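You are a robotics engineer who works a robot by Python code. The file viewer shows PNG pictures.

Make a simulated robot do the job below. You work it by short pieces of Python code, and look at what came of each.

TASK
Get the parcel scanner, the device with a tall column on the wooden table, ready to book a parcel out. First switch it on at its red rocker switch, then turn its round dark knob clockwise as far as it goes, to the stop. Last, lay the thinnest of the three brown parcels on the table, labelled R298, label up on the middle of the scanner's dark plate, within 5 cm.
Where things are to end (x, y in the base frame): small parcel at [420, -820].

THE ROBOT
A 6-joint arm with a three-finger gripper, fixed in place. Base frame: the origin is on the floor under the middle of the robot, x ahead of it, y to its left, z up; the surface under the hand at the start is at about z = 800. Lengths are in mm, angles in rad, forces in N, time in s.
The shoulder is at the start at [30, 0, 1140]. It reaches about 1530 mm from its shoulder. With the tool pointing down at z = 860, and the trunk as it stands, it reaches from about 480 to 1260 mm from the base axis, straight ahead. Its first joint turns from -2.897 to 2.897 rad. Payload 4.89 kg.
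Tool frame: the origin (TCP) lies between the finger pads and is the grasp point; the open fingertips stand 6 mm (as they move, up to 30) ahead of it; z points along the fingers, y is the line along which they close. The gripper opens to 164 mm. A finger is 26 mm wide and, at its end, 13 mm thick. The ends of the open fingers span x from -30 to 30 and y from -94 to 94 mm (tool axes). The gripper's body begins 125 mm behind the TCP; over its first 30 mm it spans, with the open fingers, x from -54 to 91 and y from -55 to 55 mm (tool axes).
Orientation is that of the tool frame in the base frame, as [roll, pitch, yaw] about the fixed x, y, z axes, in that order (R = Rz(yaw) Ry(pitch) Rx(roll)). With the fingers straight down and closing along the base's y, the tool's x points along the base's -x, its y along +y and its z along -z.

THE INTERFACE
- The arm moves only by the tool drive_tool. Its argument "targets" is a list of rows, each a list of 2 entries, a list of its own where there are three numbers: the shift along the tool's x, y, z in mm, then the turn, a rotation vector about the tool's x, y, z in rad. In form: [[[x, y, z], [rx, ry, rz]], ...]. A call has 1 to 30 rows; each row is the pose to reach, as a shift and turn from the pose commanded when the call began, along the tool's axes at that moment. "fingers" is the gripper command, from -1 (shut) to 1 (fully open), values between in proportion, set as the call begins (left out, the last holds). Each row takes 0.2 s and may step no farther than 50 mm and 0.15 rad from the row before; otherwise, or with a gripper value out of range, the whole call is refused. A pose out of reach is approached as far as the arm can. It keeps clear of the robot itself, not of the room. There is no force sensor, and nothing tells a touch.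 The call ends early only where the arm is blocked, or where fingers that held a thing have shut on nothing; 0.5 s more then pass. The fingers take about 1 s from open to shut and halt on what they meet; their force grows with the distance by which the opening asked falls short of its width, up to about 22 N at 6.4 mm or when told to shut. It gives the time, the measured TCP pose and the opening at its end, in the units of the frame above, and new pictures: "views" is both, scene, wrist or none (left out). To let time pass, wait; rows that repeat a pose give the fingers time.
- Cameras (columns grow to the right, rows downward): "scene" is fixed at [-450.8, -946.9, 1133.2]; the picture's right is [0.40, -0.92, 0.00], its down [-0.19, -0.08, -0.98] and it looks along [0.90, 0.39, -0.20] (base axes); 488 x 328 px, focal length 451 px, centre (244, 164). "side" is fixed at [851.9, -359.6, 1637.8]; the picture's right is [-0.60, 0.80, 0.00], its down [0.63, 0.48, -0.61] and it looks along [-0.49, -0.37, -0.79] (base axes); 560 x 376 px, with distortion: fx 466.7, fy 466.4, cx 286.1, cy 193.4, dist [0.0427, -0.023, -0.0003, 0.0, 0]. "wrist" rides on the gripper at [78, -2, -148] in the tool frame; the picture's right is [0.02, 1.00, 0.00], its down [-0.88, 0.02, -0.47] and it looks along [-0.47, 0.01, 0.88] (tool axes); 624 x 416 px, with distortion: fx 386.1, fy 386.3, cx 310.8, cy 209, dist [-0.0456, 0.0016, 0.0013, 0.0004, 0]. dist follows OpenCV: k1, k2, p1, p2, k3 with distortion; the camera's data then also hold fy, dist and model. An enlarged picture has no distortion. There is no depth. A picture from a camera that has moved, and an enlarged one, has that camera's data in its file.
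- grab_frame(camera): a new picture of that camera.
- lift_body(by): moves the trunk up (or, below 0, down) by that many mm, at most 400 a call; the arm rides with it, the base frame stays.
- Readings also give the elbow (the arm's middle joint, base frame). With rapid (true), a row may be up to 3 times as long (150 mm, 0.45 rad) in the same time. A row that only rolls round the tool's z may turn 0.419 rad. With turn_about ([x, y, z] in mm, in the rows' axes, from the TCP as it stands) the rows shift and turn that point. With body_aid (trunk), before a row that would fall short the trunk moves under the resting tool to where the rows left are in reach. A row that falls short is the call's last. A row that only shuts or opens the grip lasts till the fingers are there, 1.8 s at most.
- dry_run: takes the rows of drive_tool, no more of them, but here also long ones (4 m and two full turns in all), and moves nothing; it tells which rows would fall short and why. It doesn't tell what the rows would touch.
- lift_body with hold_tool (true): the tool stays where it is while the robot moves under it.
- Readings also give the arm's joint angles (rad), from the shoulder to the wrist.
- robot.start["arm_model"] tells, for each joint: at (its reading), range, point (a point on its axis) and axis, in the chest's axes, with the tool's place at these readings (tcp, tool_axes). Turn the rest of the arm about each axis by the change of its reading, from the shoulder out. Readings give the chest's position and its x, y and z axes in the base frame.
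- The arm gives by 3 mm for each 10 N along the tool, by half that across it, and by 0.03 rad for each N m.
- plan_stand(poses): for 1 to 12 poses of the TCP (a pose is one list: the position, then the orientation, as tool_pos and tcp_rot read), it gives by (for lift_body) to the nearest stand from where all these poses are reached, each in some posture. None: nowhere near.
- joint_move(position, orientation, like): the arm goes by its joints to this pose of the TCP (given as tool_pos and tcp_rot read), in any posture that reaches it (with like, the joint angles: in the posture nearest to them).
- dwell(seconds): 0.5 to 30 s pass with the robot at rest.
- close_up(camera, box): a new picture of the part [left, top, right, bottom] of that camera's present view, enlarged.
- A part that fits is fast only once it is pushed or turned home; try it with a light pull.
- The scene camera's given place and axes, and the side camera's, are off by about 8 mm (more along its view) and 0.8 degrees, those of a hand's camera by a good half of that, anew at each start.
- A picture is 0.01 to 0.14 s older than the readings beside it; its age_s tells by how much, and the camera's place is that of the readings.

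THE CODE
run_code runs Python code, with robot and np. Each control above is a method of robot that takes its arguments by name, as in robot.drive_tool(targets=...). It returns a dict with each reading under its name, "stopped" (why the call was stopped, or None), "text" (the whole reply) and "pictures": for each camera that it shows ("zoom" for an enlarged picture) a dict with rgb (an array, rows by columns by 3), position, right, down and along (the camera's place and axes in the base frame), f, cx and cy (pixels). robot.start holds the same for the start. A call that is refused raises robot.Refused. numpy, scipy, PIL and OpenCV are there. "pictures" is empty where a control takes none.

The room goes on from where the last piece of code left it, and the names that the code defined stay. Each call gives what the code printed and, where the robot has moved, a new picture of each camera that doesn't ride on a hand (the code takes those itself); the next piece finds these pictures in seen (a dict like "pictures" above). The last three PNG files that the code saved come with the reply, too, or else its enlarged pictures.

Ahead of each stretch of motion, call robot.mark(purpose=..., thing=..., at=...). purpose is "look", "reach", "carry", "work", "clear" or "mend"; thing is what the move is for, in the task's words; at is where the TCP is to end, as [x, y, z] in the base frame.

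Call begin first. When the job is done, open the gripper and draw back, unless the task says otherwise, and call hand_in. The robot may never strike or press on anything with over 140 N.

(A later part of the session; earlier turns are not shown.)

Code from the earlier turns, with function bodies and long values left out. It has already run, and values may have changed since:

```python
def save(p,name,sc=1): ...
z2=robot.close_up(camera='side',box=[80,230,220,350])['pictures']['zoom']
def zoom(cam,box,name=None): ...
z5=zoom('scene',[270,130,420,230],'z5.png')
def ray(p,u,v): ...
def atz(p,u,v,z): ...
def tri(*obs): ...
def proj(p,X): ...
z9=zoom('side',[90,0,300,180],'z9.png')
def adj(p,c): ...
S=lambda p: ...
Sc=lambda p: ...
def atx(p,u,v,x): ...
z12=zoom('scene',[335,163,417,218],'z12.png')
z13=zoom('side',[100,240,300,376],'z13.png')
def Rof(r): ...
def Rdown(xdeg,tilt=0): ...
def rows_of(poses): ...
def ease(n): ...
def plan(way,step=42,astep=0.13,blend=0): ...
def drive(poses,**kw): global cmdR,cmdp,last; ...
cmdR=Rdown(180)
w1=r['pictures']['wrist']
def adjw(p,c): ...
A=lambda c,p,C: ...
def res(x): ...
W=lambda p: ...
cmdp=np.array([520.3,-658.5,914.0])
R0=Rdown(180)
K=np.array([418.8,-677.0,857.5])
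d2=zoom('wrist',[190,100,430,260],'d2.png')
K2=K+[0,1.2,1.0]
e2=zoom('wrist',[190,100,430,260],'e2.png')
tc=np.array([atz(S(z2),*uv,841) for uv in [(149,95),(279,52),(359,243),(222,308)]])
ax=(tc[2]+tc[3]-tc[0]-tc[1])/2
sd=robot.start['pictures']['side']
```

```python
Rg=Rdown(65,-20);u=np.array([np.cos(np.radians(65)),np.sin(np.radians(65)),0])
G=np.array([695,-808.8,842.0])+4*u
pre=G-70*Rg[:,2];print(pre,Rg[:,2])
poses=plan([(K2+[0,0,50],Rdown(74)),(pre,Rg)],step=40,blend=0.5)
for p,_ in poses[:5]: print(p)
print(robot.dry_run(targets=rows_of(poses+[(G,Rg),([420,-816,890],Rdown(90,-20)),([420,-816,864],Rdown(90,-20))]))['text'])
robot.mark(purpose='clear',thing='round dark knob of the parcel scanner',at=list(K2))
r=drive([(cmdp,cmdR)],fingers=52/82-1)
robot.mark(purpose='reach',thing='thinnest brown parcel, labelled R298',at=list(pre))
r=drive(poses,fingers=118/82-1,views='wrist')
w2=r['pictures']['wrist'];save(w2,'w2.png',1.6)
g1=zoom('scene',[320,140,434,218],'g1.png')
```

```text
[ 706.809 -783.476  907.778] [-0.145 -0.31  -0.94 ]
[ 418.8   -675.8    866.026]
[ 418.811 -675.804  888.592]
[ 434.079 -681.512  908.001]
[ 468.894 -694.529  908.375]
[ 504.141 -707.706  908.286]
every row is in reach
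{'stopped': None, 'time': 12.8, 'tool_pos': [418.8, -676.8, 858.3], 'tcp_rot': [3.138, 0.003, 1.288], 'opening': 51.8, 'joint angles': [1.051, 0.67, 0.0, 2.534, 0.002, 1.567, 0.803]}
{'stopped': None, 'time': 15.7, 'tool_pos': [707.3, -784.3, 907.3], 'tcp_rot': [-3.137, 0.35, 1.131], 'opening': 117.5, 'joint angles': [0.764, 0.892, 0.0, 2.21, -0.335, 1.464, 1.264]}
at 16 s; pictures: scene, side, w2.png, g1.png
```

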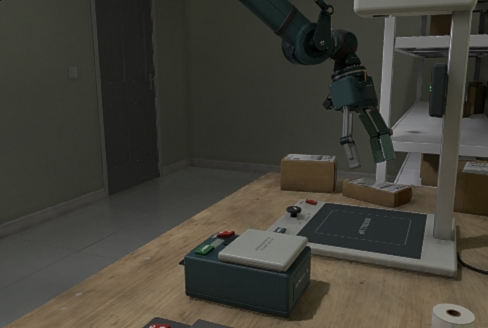

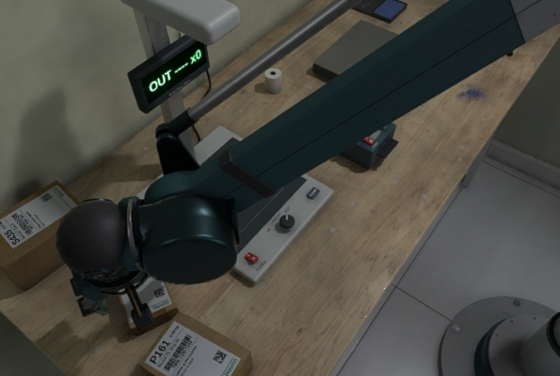

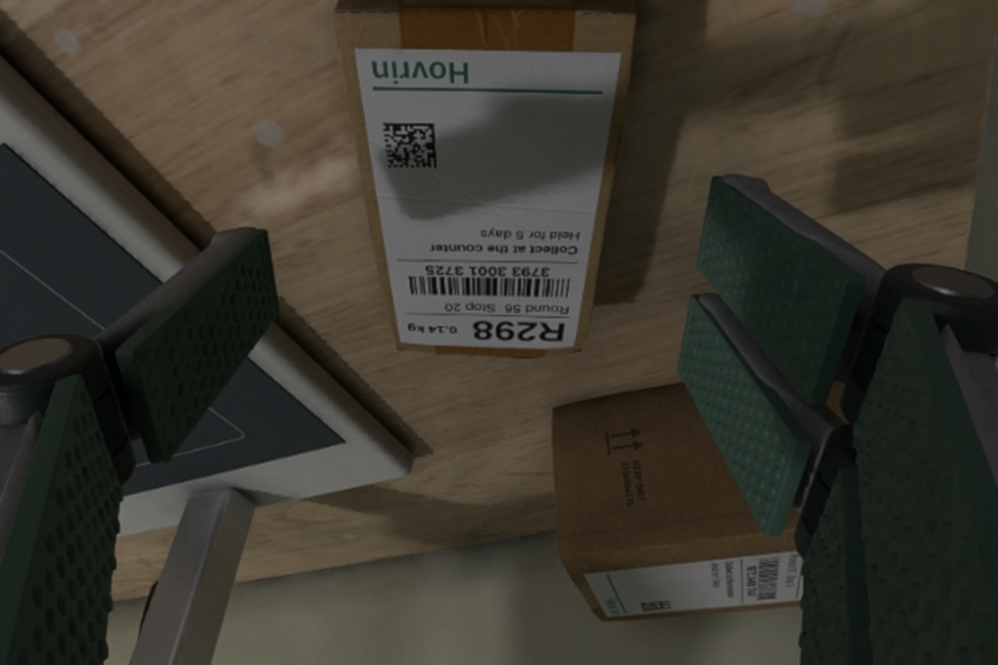

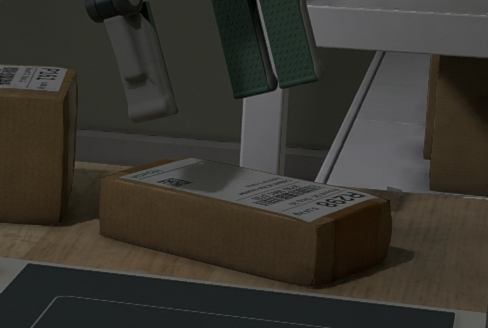

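```python
tc2=np.array([atz(W(w2),a/1.6,b/1.6,842) for a,b in [(583,350),(398,348),(335,12),(636,13)]]);print(tc2,tc2.mean(0))
ax=(tc2[2]+tc2[3]-tc2[0]-tc2[1])/2;print(np.linalg.norm(ax),np.degrees(np.arctan2(ax[1],ax[0])))
sc=robot.start['pictures']['scene']
def rel(X,tp,R):
    w=np.array(tp)-297*R[:,2];d=np.r_[w[:2]-[30,0],0];d/=np.linalg.norm(d);n=np.cross([0,0,1],d)
    return w,np.array([(X-w)@d,(X-w)@n,(X-w)[2]])
X,e=tri((S(sd),170,130),(Sc(sc),327,11));print(X,e,rel(X,last['tool_pos'],Rof(last['tcp_rot'])))
X,e=tri((S(sd),322,70),(Sc(sc),273,15));print(X,e,rel(X,[524.6,-661.5,858],R0))
for uv in [(129,120),(177,112),(236,98),(318,80)]: pass
tp=np.array(last['tool_pos']);tR=Rof(last['tcp_rot'])
for t in (17,20,23): print(t,proj(Sc(g1),tp+tR@[30,58.7,t]),proj(Sc(g1),tp+tR@[-30,58.7,t]))
h1=zoom('scene',[240,0,390,100],'h1.png')
h2=zoom('side',[225,205,318,268],'h2.png')
```

```text
[[ 705.677 -887.985  842.   ]
 [ 630.876 -854.359  842.   ]
 [ 688.68  -723.604  842.   ]
 [ 763.892 -757.172  842.   ]] [ 697.281 -805.78   842.   ]
143.07194498617346 66.08020075371587
[ 629.9 -684.1 1261.9] [2.2, 2.2] (array([ 751.893, -692.732, 1186.291]), array([-93.998, -78.237,  75.609]))
[ 405.8 -631.7 1231.8] [0.0, 0.0] (array([ 524.6, -661.5, 1155. ]), array([-95.006, -77.3  ,  76.8  ]))
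17 [231.458  98.697] [313.407  79.848]
20 [232.608 103.279] [314.615  84.608]
23 [233.758 107.862] [315.823  89.37 ]
at 16 s; pictures: h1.png, h2.png
```

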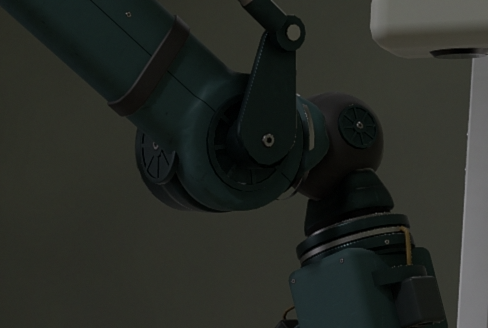

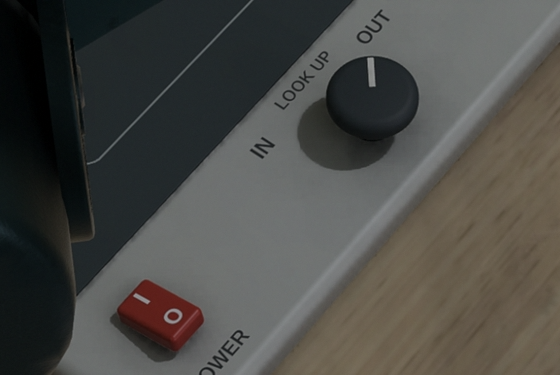

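```python
G=G+[0.5,0.3,0.8];Rg=Rdown(65.5,-20)
robot.mark(purpose='reach',thing='thinnest brown parcel, labelled R298',at=list(G))
r=drive(plan([(G,Rg)],step=28))
r=drive([(G,Rg)],fingers=72/82-1,views='wrist')
w3=r['pictures']['wrist'];save(w3,'w3.png',1.3)
g2=zoom('scene',[320,140,434,218],'g2.png')
```

```text
{'stopped': None, 'time': 17.2, 'tool_pos': [697.1, -805.2, 842.1], 'tcp_rot': [-3.139, 0.352, 1.144], 'opening': 117.5, 'joint angles': [0.787, 0.969, 0.0, 2.278, -0.333, 1.45, 1.232]}
{'stopped': None, 'time': 18.1, 'tool_pos': [697.1, -805.3, 842.0], 'tcp_rot': [-3.139, 0.352, 1.143], 'opening': 86.4, 'joint angles': [0.787, 0.969, 0.0, 2.278, -0.332, 1.45, 1.232]}
at 18 s; pictures: scene, side, w3.png, g2.png
```

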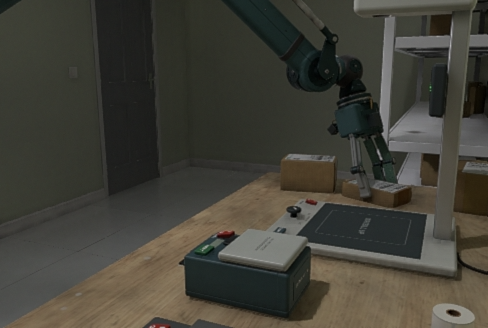

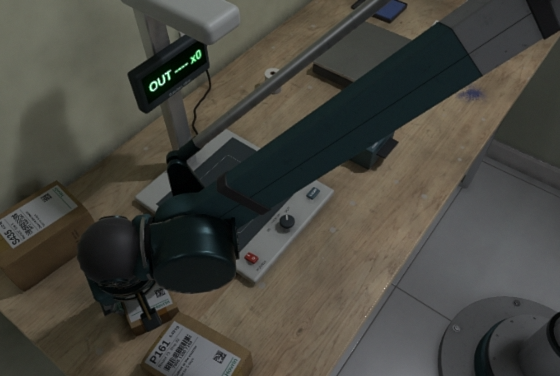

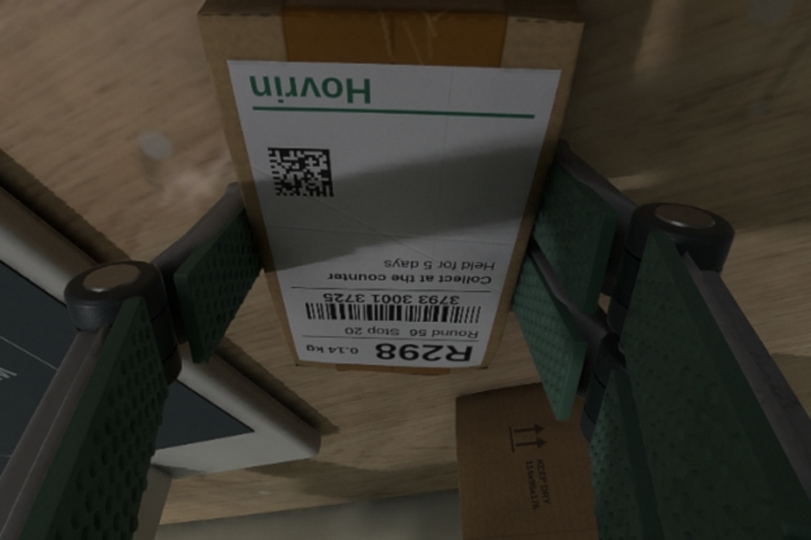

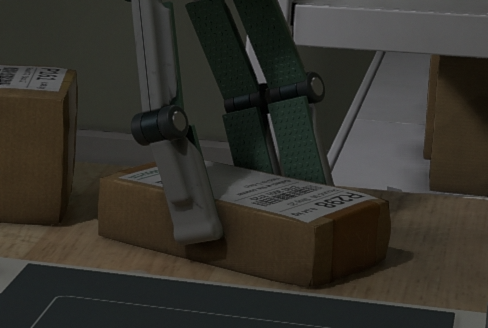

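```python
Rp=Rdown(90,-20);PL=np.array([420,-817.5,871.0])
poses=plan([(G+[0,0,52],Rg),([420,-817.5,893],Rp),(PL,Rp)],step=32,blend=0.5)
print(len(poses))
robot.mark(purpose='carry',thing='thinnest brown parcel, labelled R298',at=[420,-817.5,866])
r=drive(poses,views='wrist')
w4=r['pictures']['wrist'];save(w4,'w4.png',1.3)
g3=zoom('scene',[310,180,424,258],'g3.png')
```

```text
14
{'stopped': None, 'time': 21.3, 'tool_pos': [418.8, -819.0, 871.5], 'tcp_rot': [-3.139, 0.348, 1.571], 'opening': 86.4, 'joint angles': [1.073, 0.714, 0.0, 2.498, -0.173, 1.267, 0.524]}
at 21 s; pictures: scene, side, w4.png, g3.png
```

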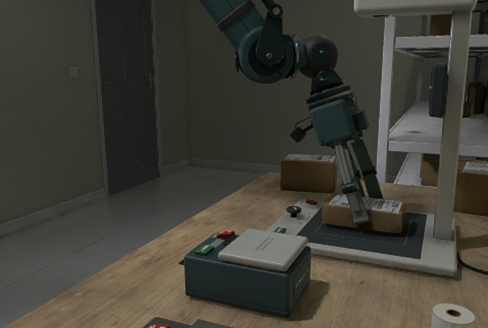

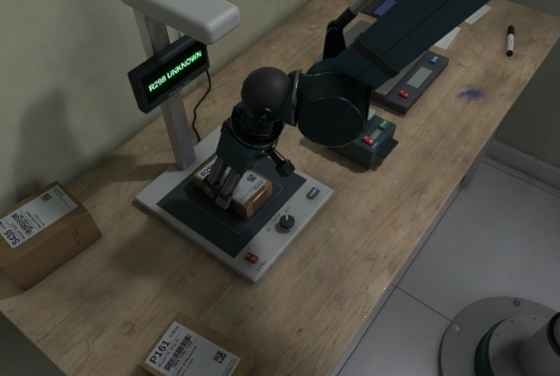

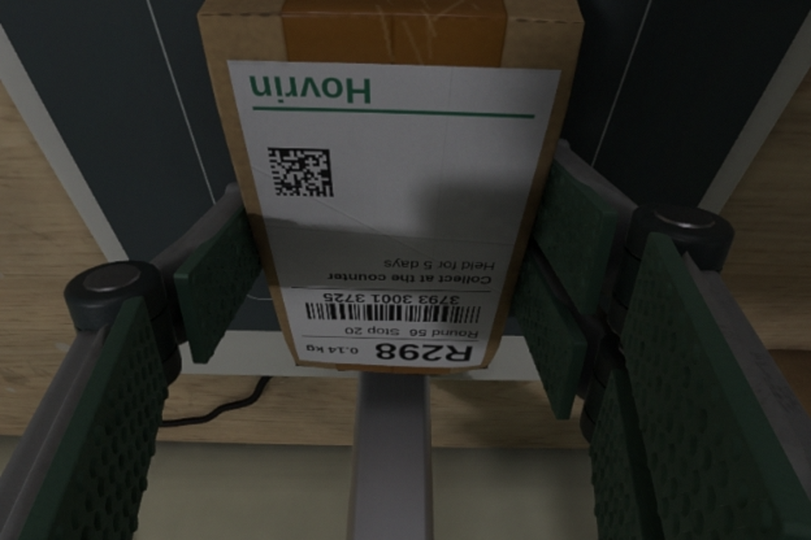

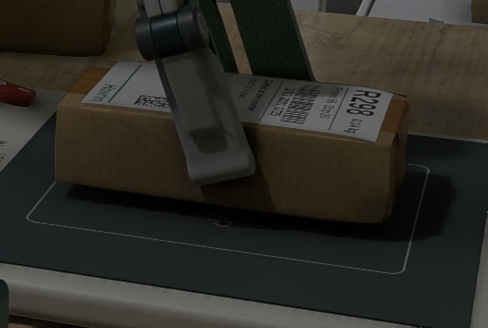

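```python
for uv in [(56,180),(220,204),(384,223),(57,107),(390,143)]: print(atx(Sc(g3),*uv,376.5))
i1=zoom('side',[110,20,240,120],'i1.png')
```

```text
[ 376.5   -748.328  835.759]
[ 376.5   -823.131  834.72 ]
[ 376.5   -892.968  836.02 ]
[ 376.5   -747.671  870.999]
[ 376.5   -893.094  872.379]
at 21 s; pictures: i1.png
```

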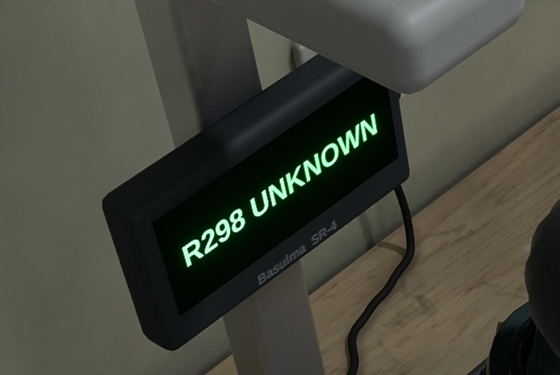

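```python
PL2=np.array([420.3,-817.5,862.5])
robot.mark(purpose='carry',thing='thinnest brown parcel, labelled R298',at=list(PL2))
r=drive([(PL2+[0,0,3],Rp),(PL2,Rp)])
g4=zoom('scene',[310,180,424,258],'g4.png')
```

```text
{'stopped': None, 'time': 21.9, 'tool_pos': [420.2, -818.6, 864.0], 'tcp_rot': [-3.139, 0.35, 1.571], 'opening': 86.4, 'joint angles': [1.072, 0.724, 0.0, 2.51, -0.175, 1.264, 0.525]}
at 22 s; pictures: scene, side, g4.png
```

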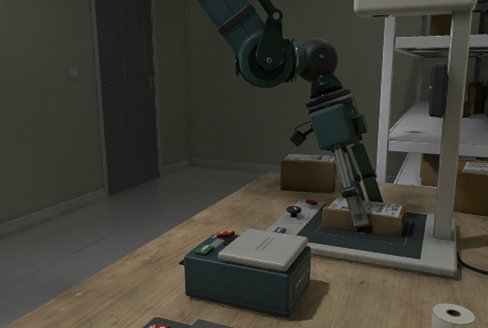

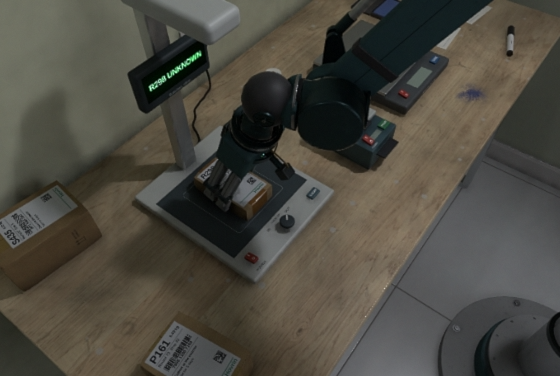

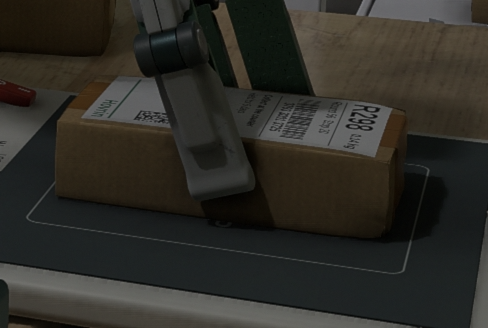

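```python
E=np.array([420,-630,1000.0])
poses=plan([(E,Rp)],step=42)
print(robot.dry_run(targets=rows_of(poses))['text'])
robot.mark(purpose='clear',thing='thinnest brown parcel, labelled R298',at=list(E))
r=drive([(cmdp,cmdR)],fingers=116/82-1)
r=drive(poses,fingers=1,views='wrist')
w5=r['pictures']['wrist'];save(w5,'w5.png',1.5)
g5=zoom('scene',[265,160,435,274],'g5.png')
j1=zoom('side',[90,30,400,290],'j1.png')
```

```text
every row is in reach
{'stopped': None, 'time': 22.9, 'tool_pos': [418.9, -818.8, 862.7], 'tcp_rot': [-3.139, 0.35, 1.571], 'opening': 116.1, 'joint angles': [1.072, 0.726, 0.0, 2.51, -0.175, 1.264, 0.525]}
{'stopped': None, 'time': 25.2, 'tool_pos': [419.4, -631.1, 998.9], 'tcp_rot': [-3.139, 0.352, 1.571], 'opening': 163.8, 'joint angles': [0.935, 0.351, 0.0, 2.442, -0.216, 1.29, 0.667]}
at 25 s; pictures: scene, side, w5.png, g5.png, j1.png
```

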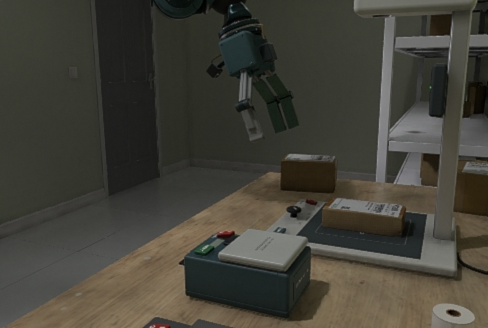

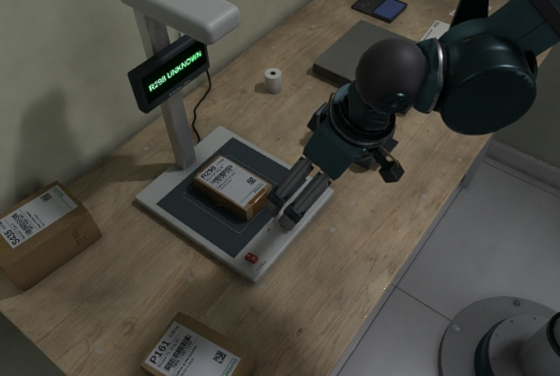

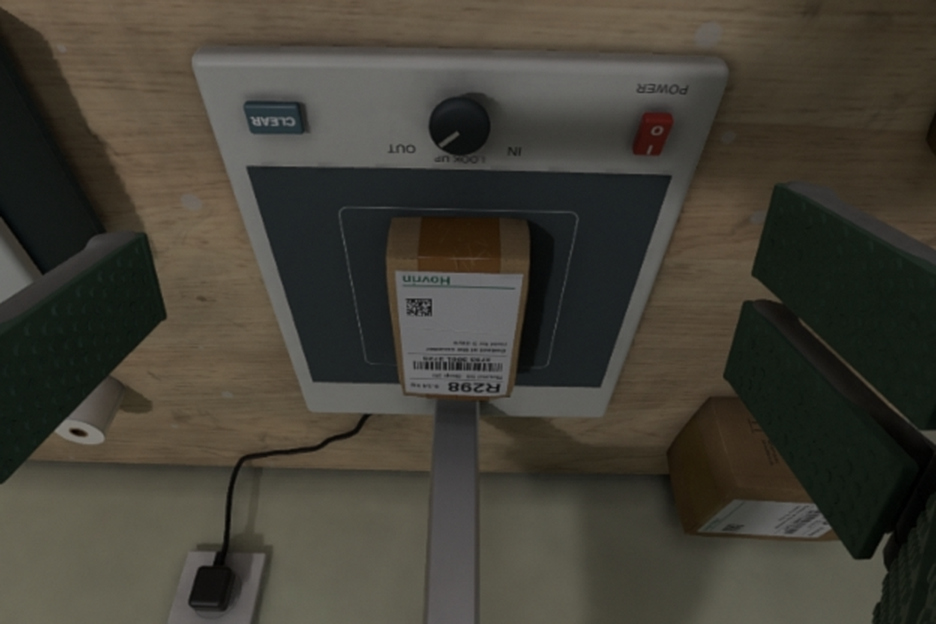

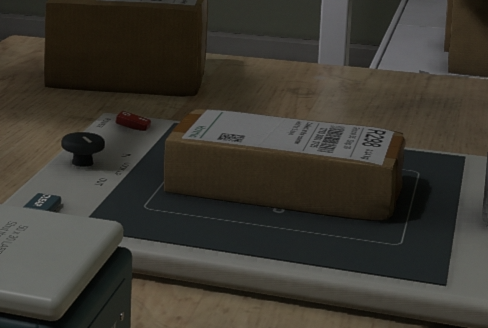

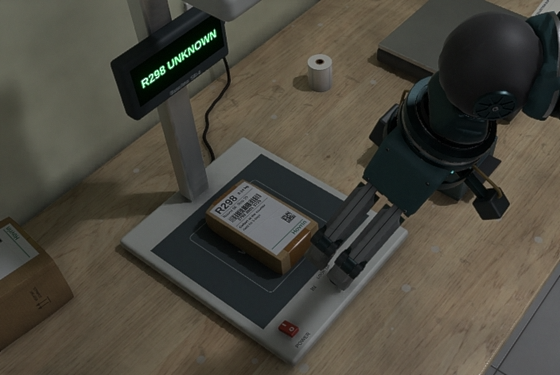

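```python
q=np.array([atz(W(w5),a/1.5,b/1.5,864) for a,b in [(387,257),(529,260),(513,398),(403,395)]]);print(q.mean(0))
q=np.array([atz(W(w5),a/1.5,b/1.5,826) for a,b in [(246,166),(672,175),(600,387),(313,381)]]);print(q.mean(0))
a=atz(W(w5),457/1.5,134/1.5,845);b=atz(W(w5),440/1.5,147/1.5,845);print(np.degrees(np.arctan2(*(b-a)[1::-1])))
```

```text
[ 420.465 -818.734  864.   ]
[ 419.759 -820.864  826.   ]
-138.17766168508166
at 25 s; pictures: none, as the robot has not moved
```

Request:
hand_in()

```text
Handed in.
```

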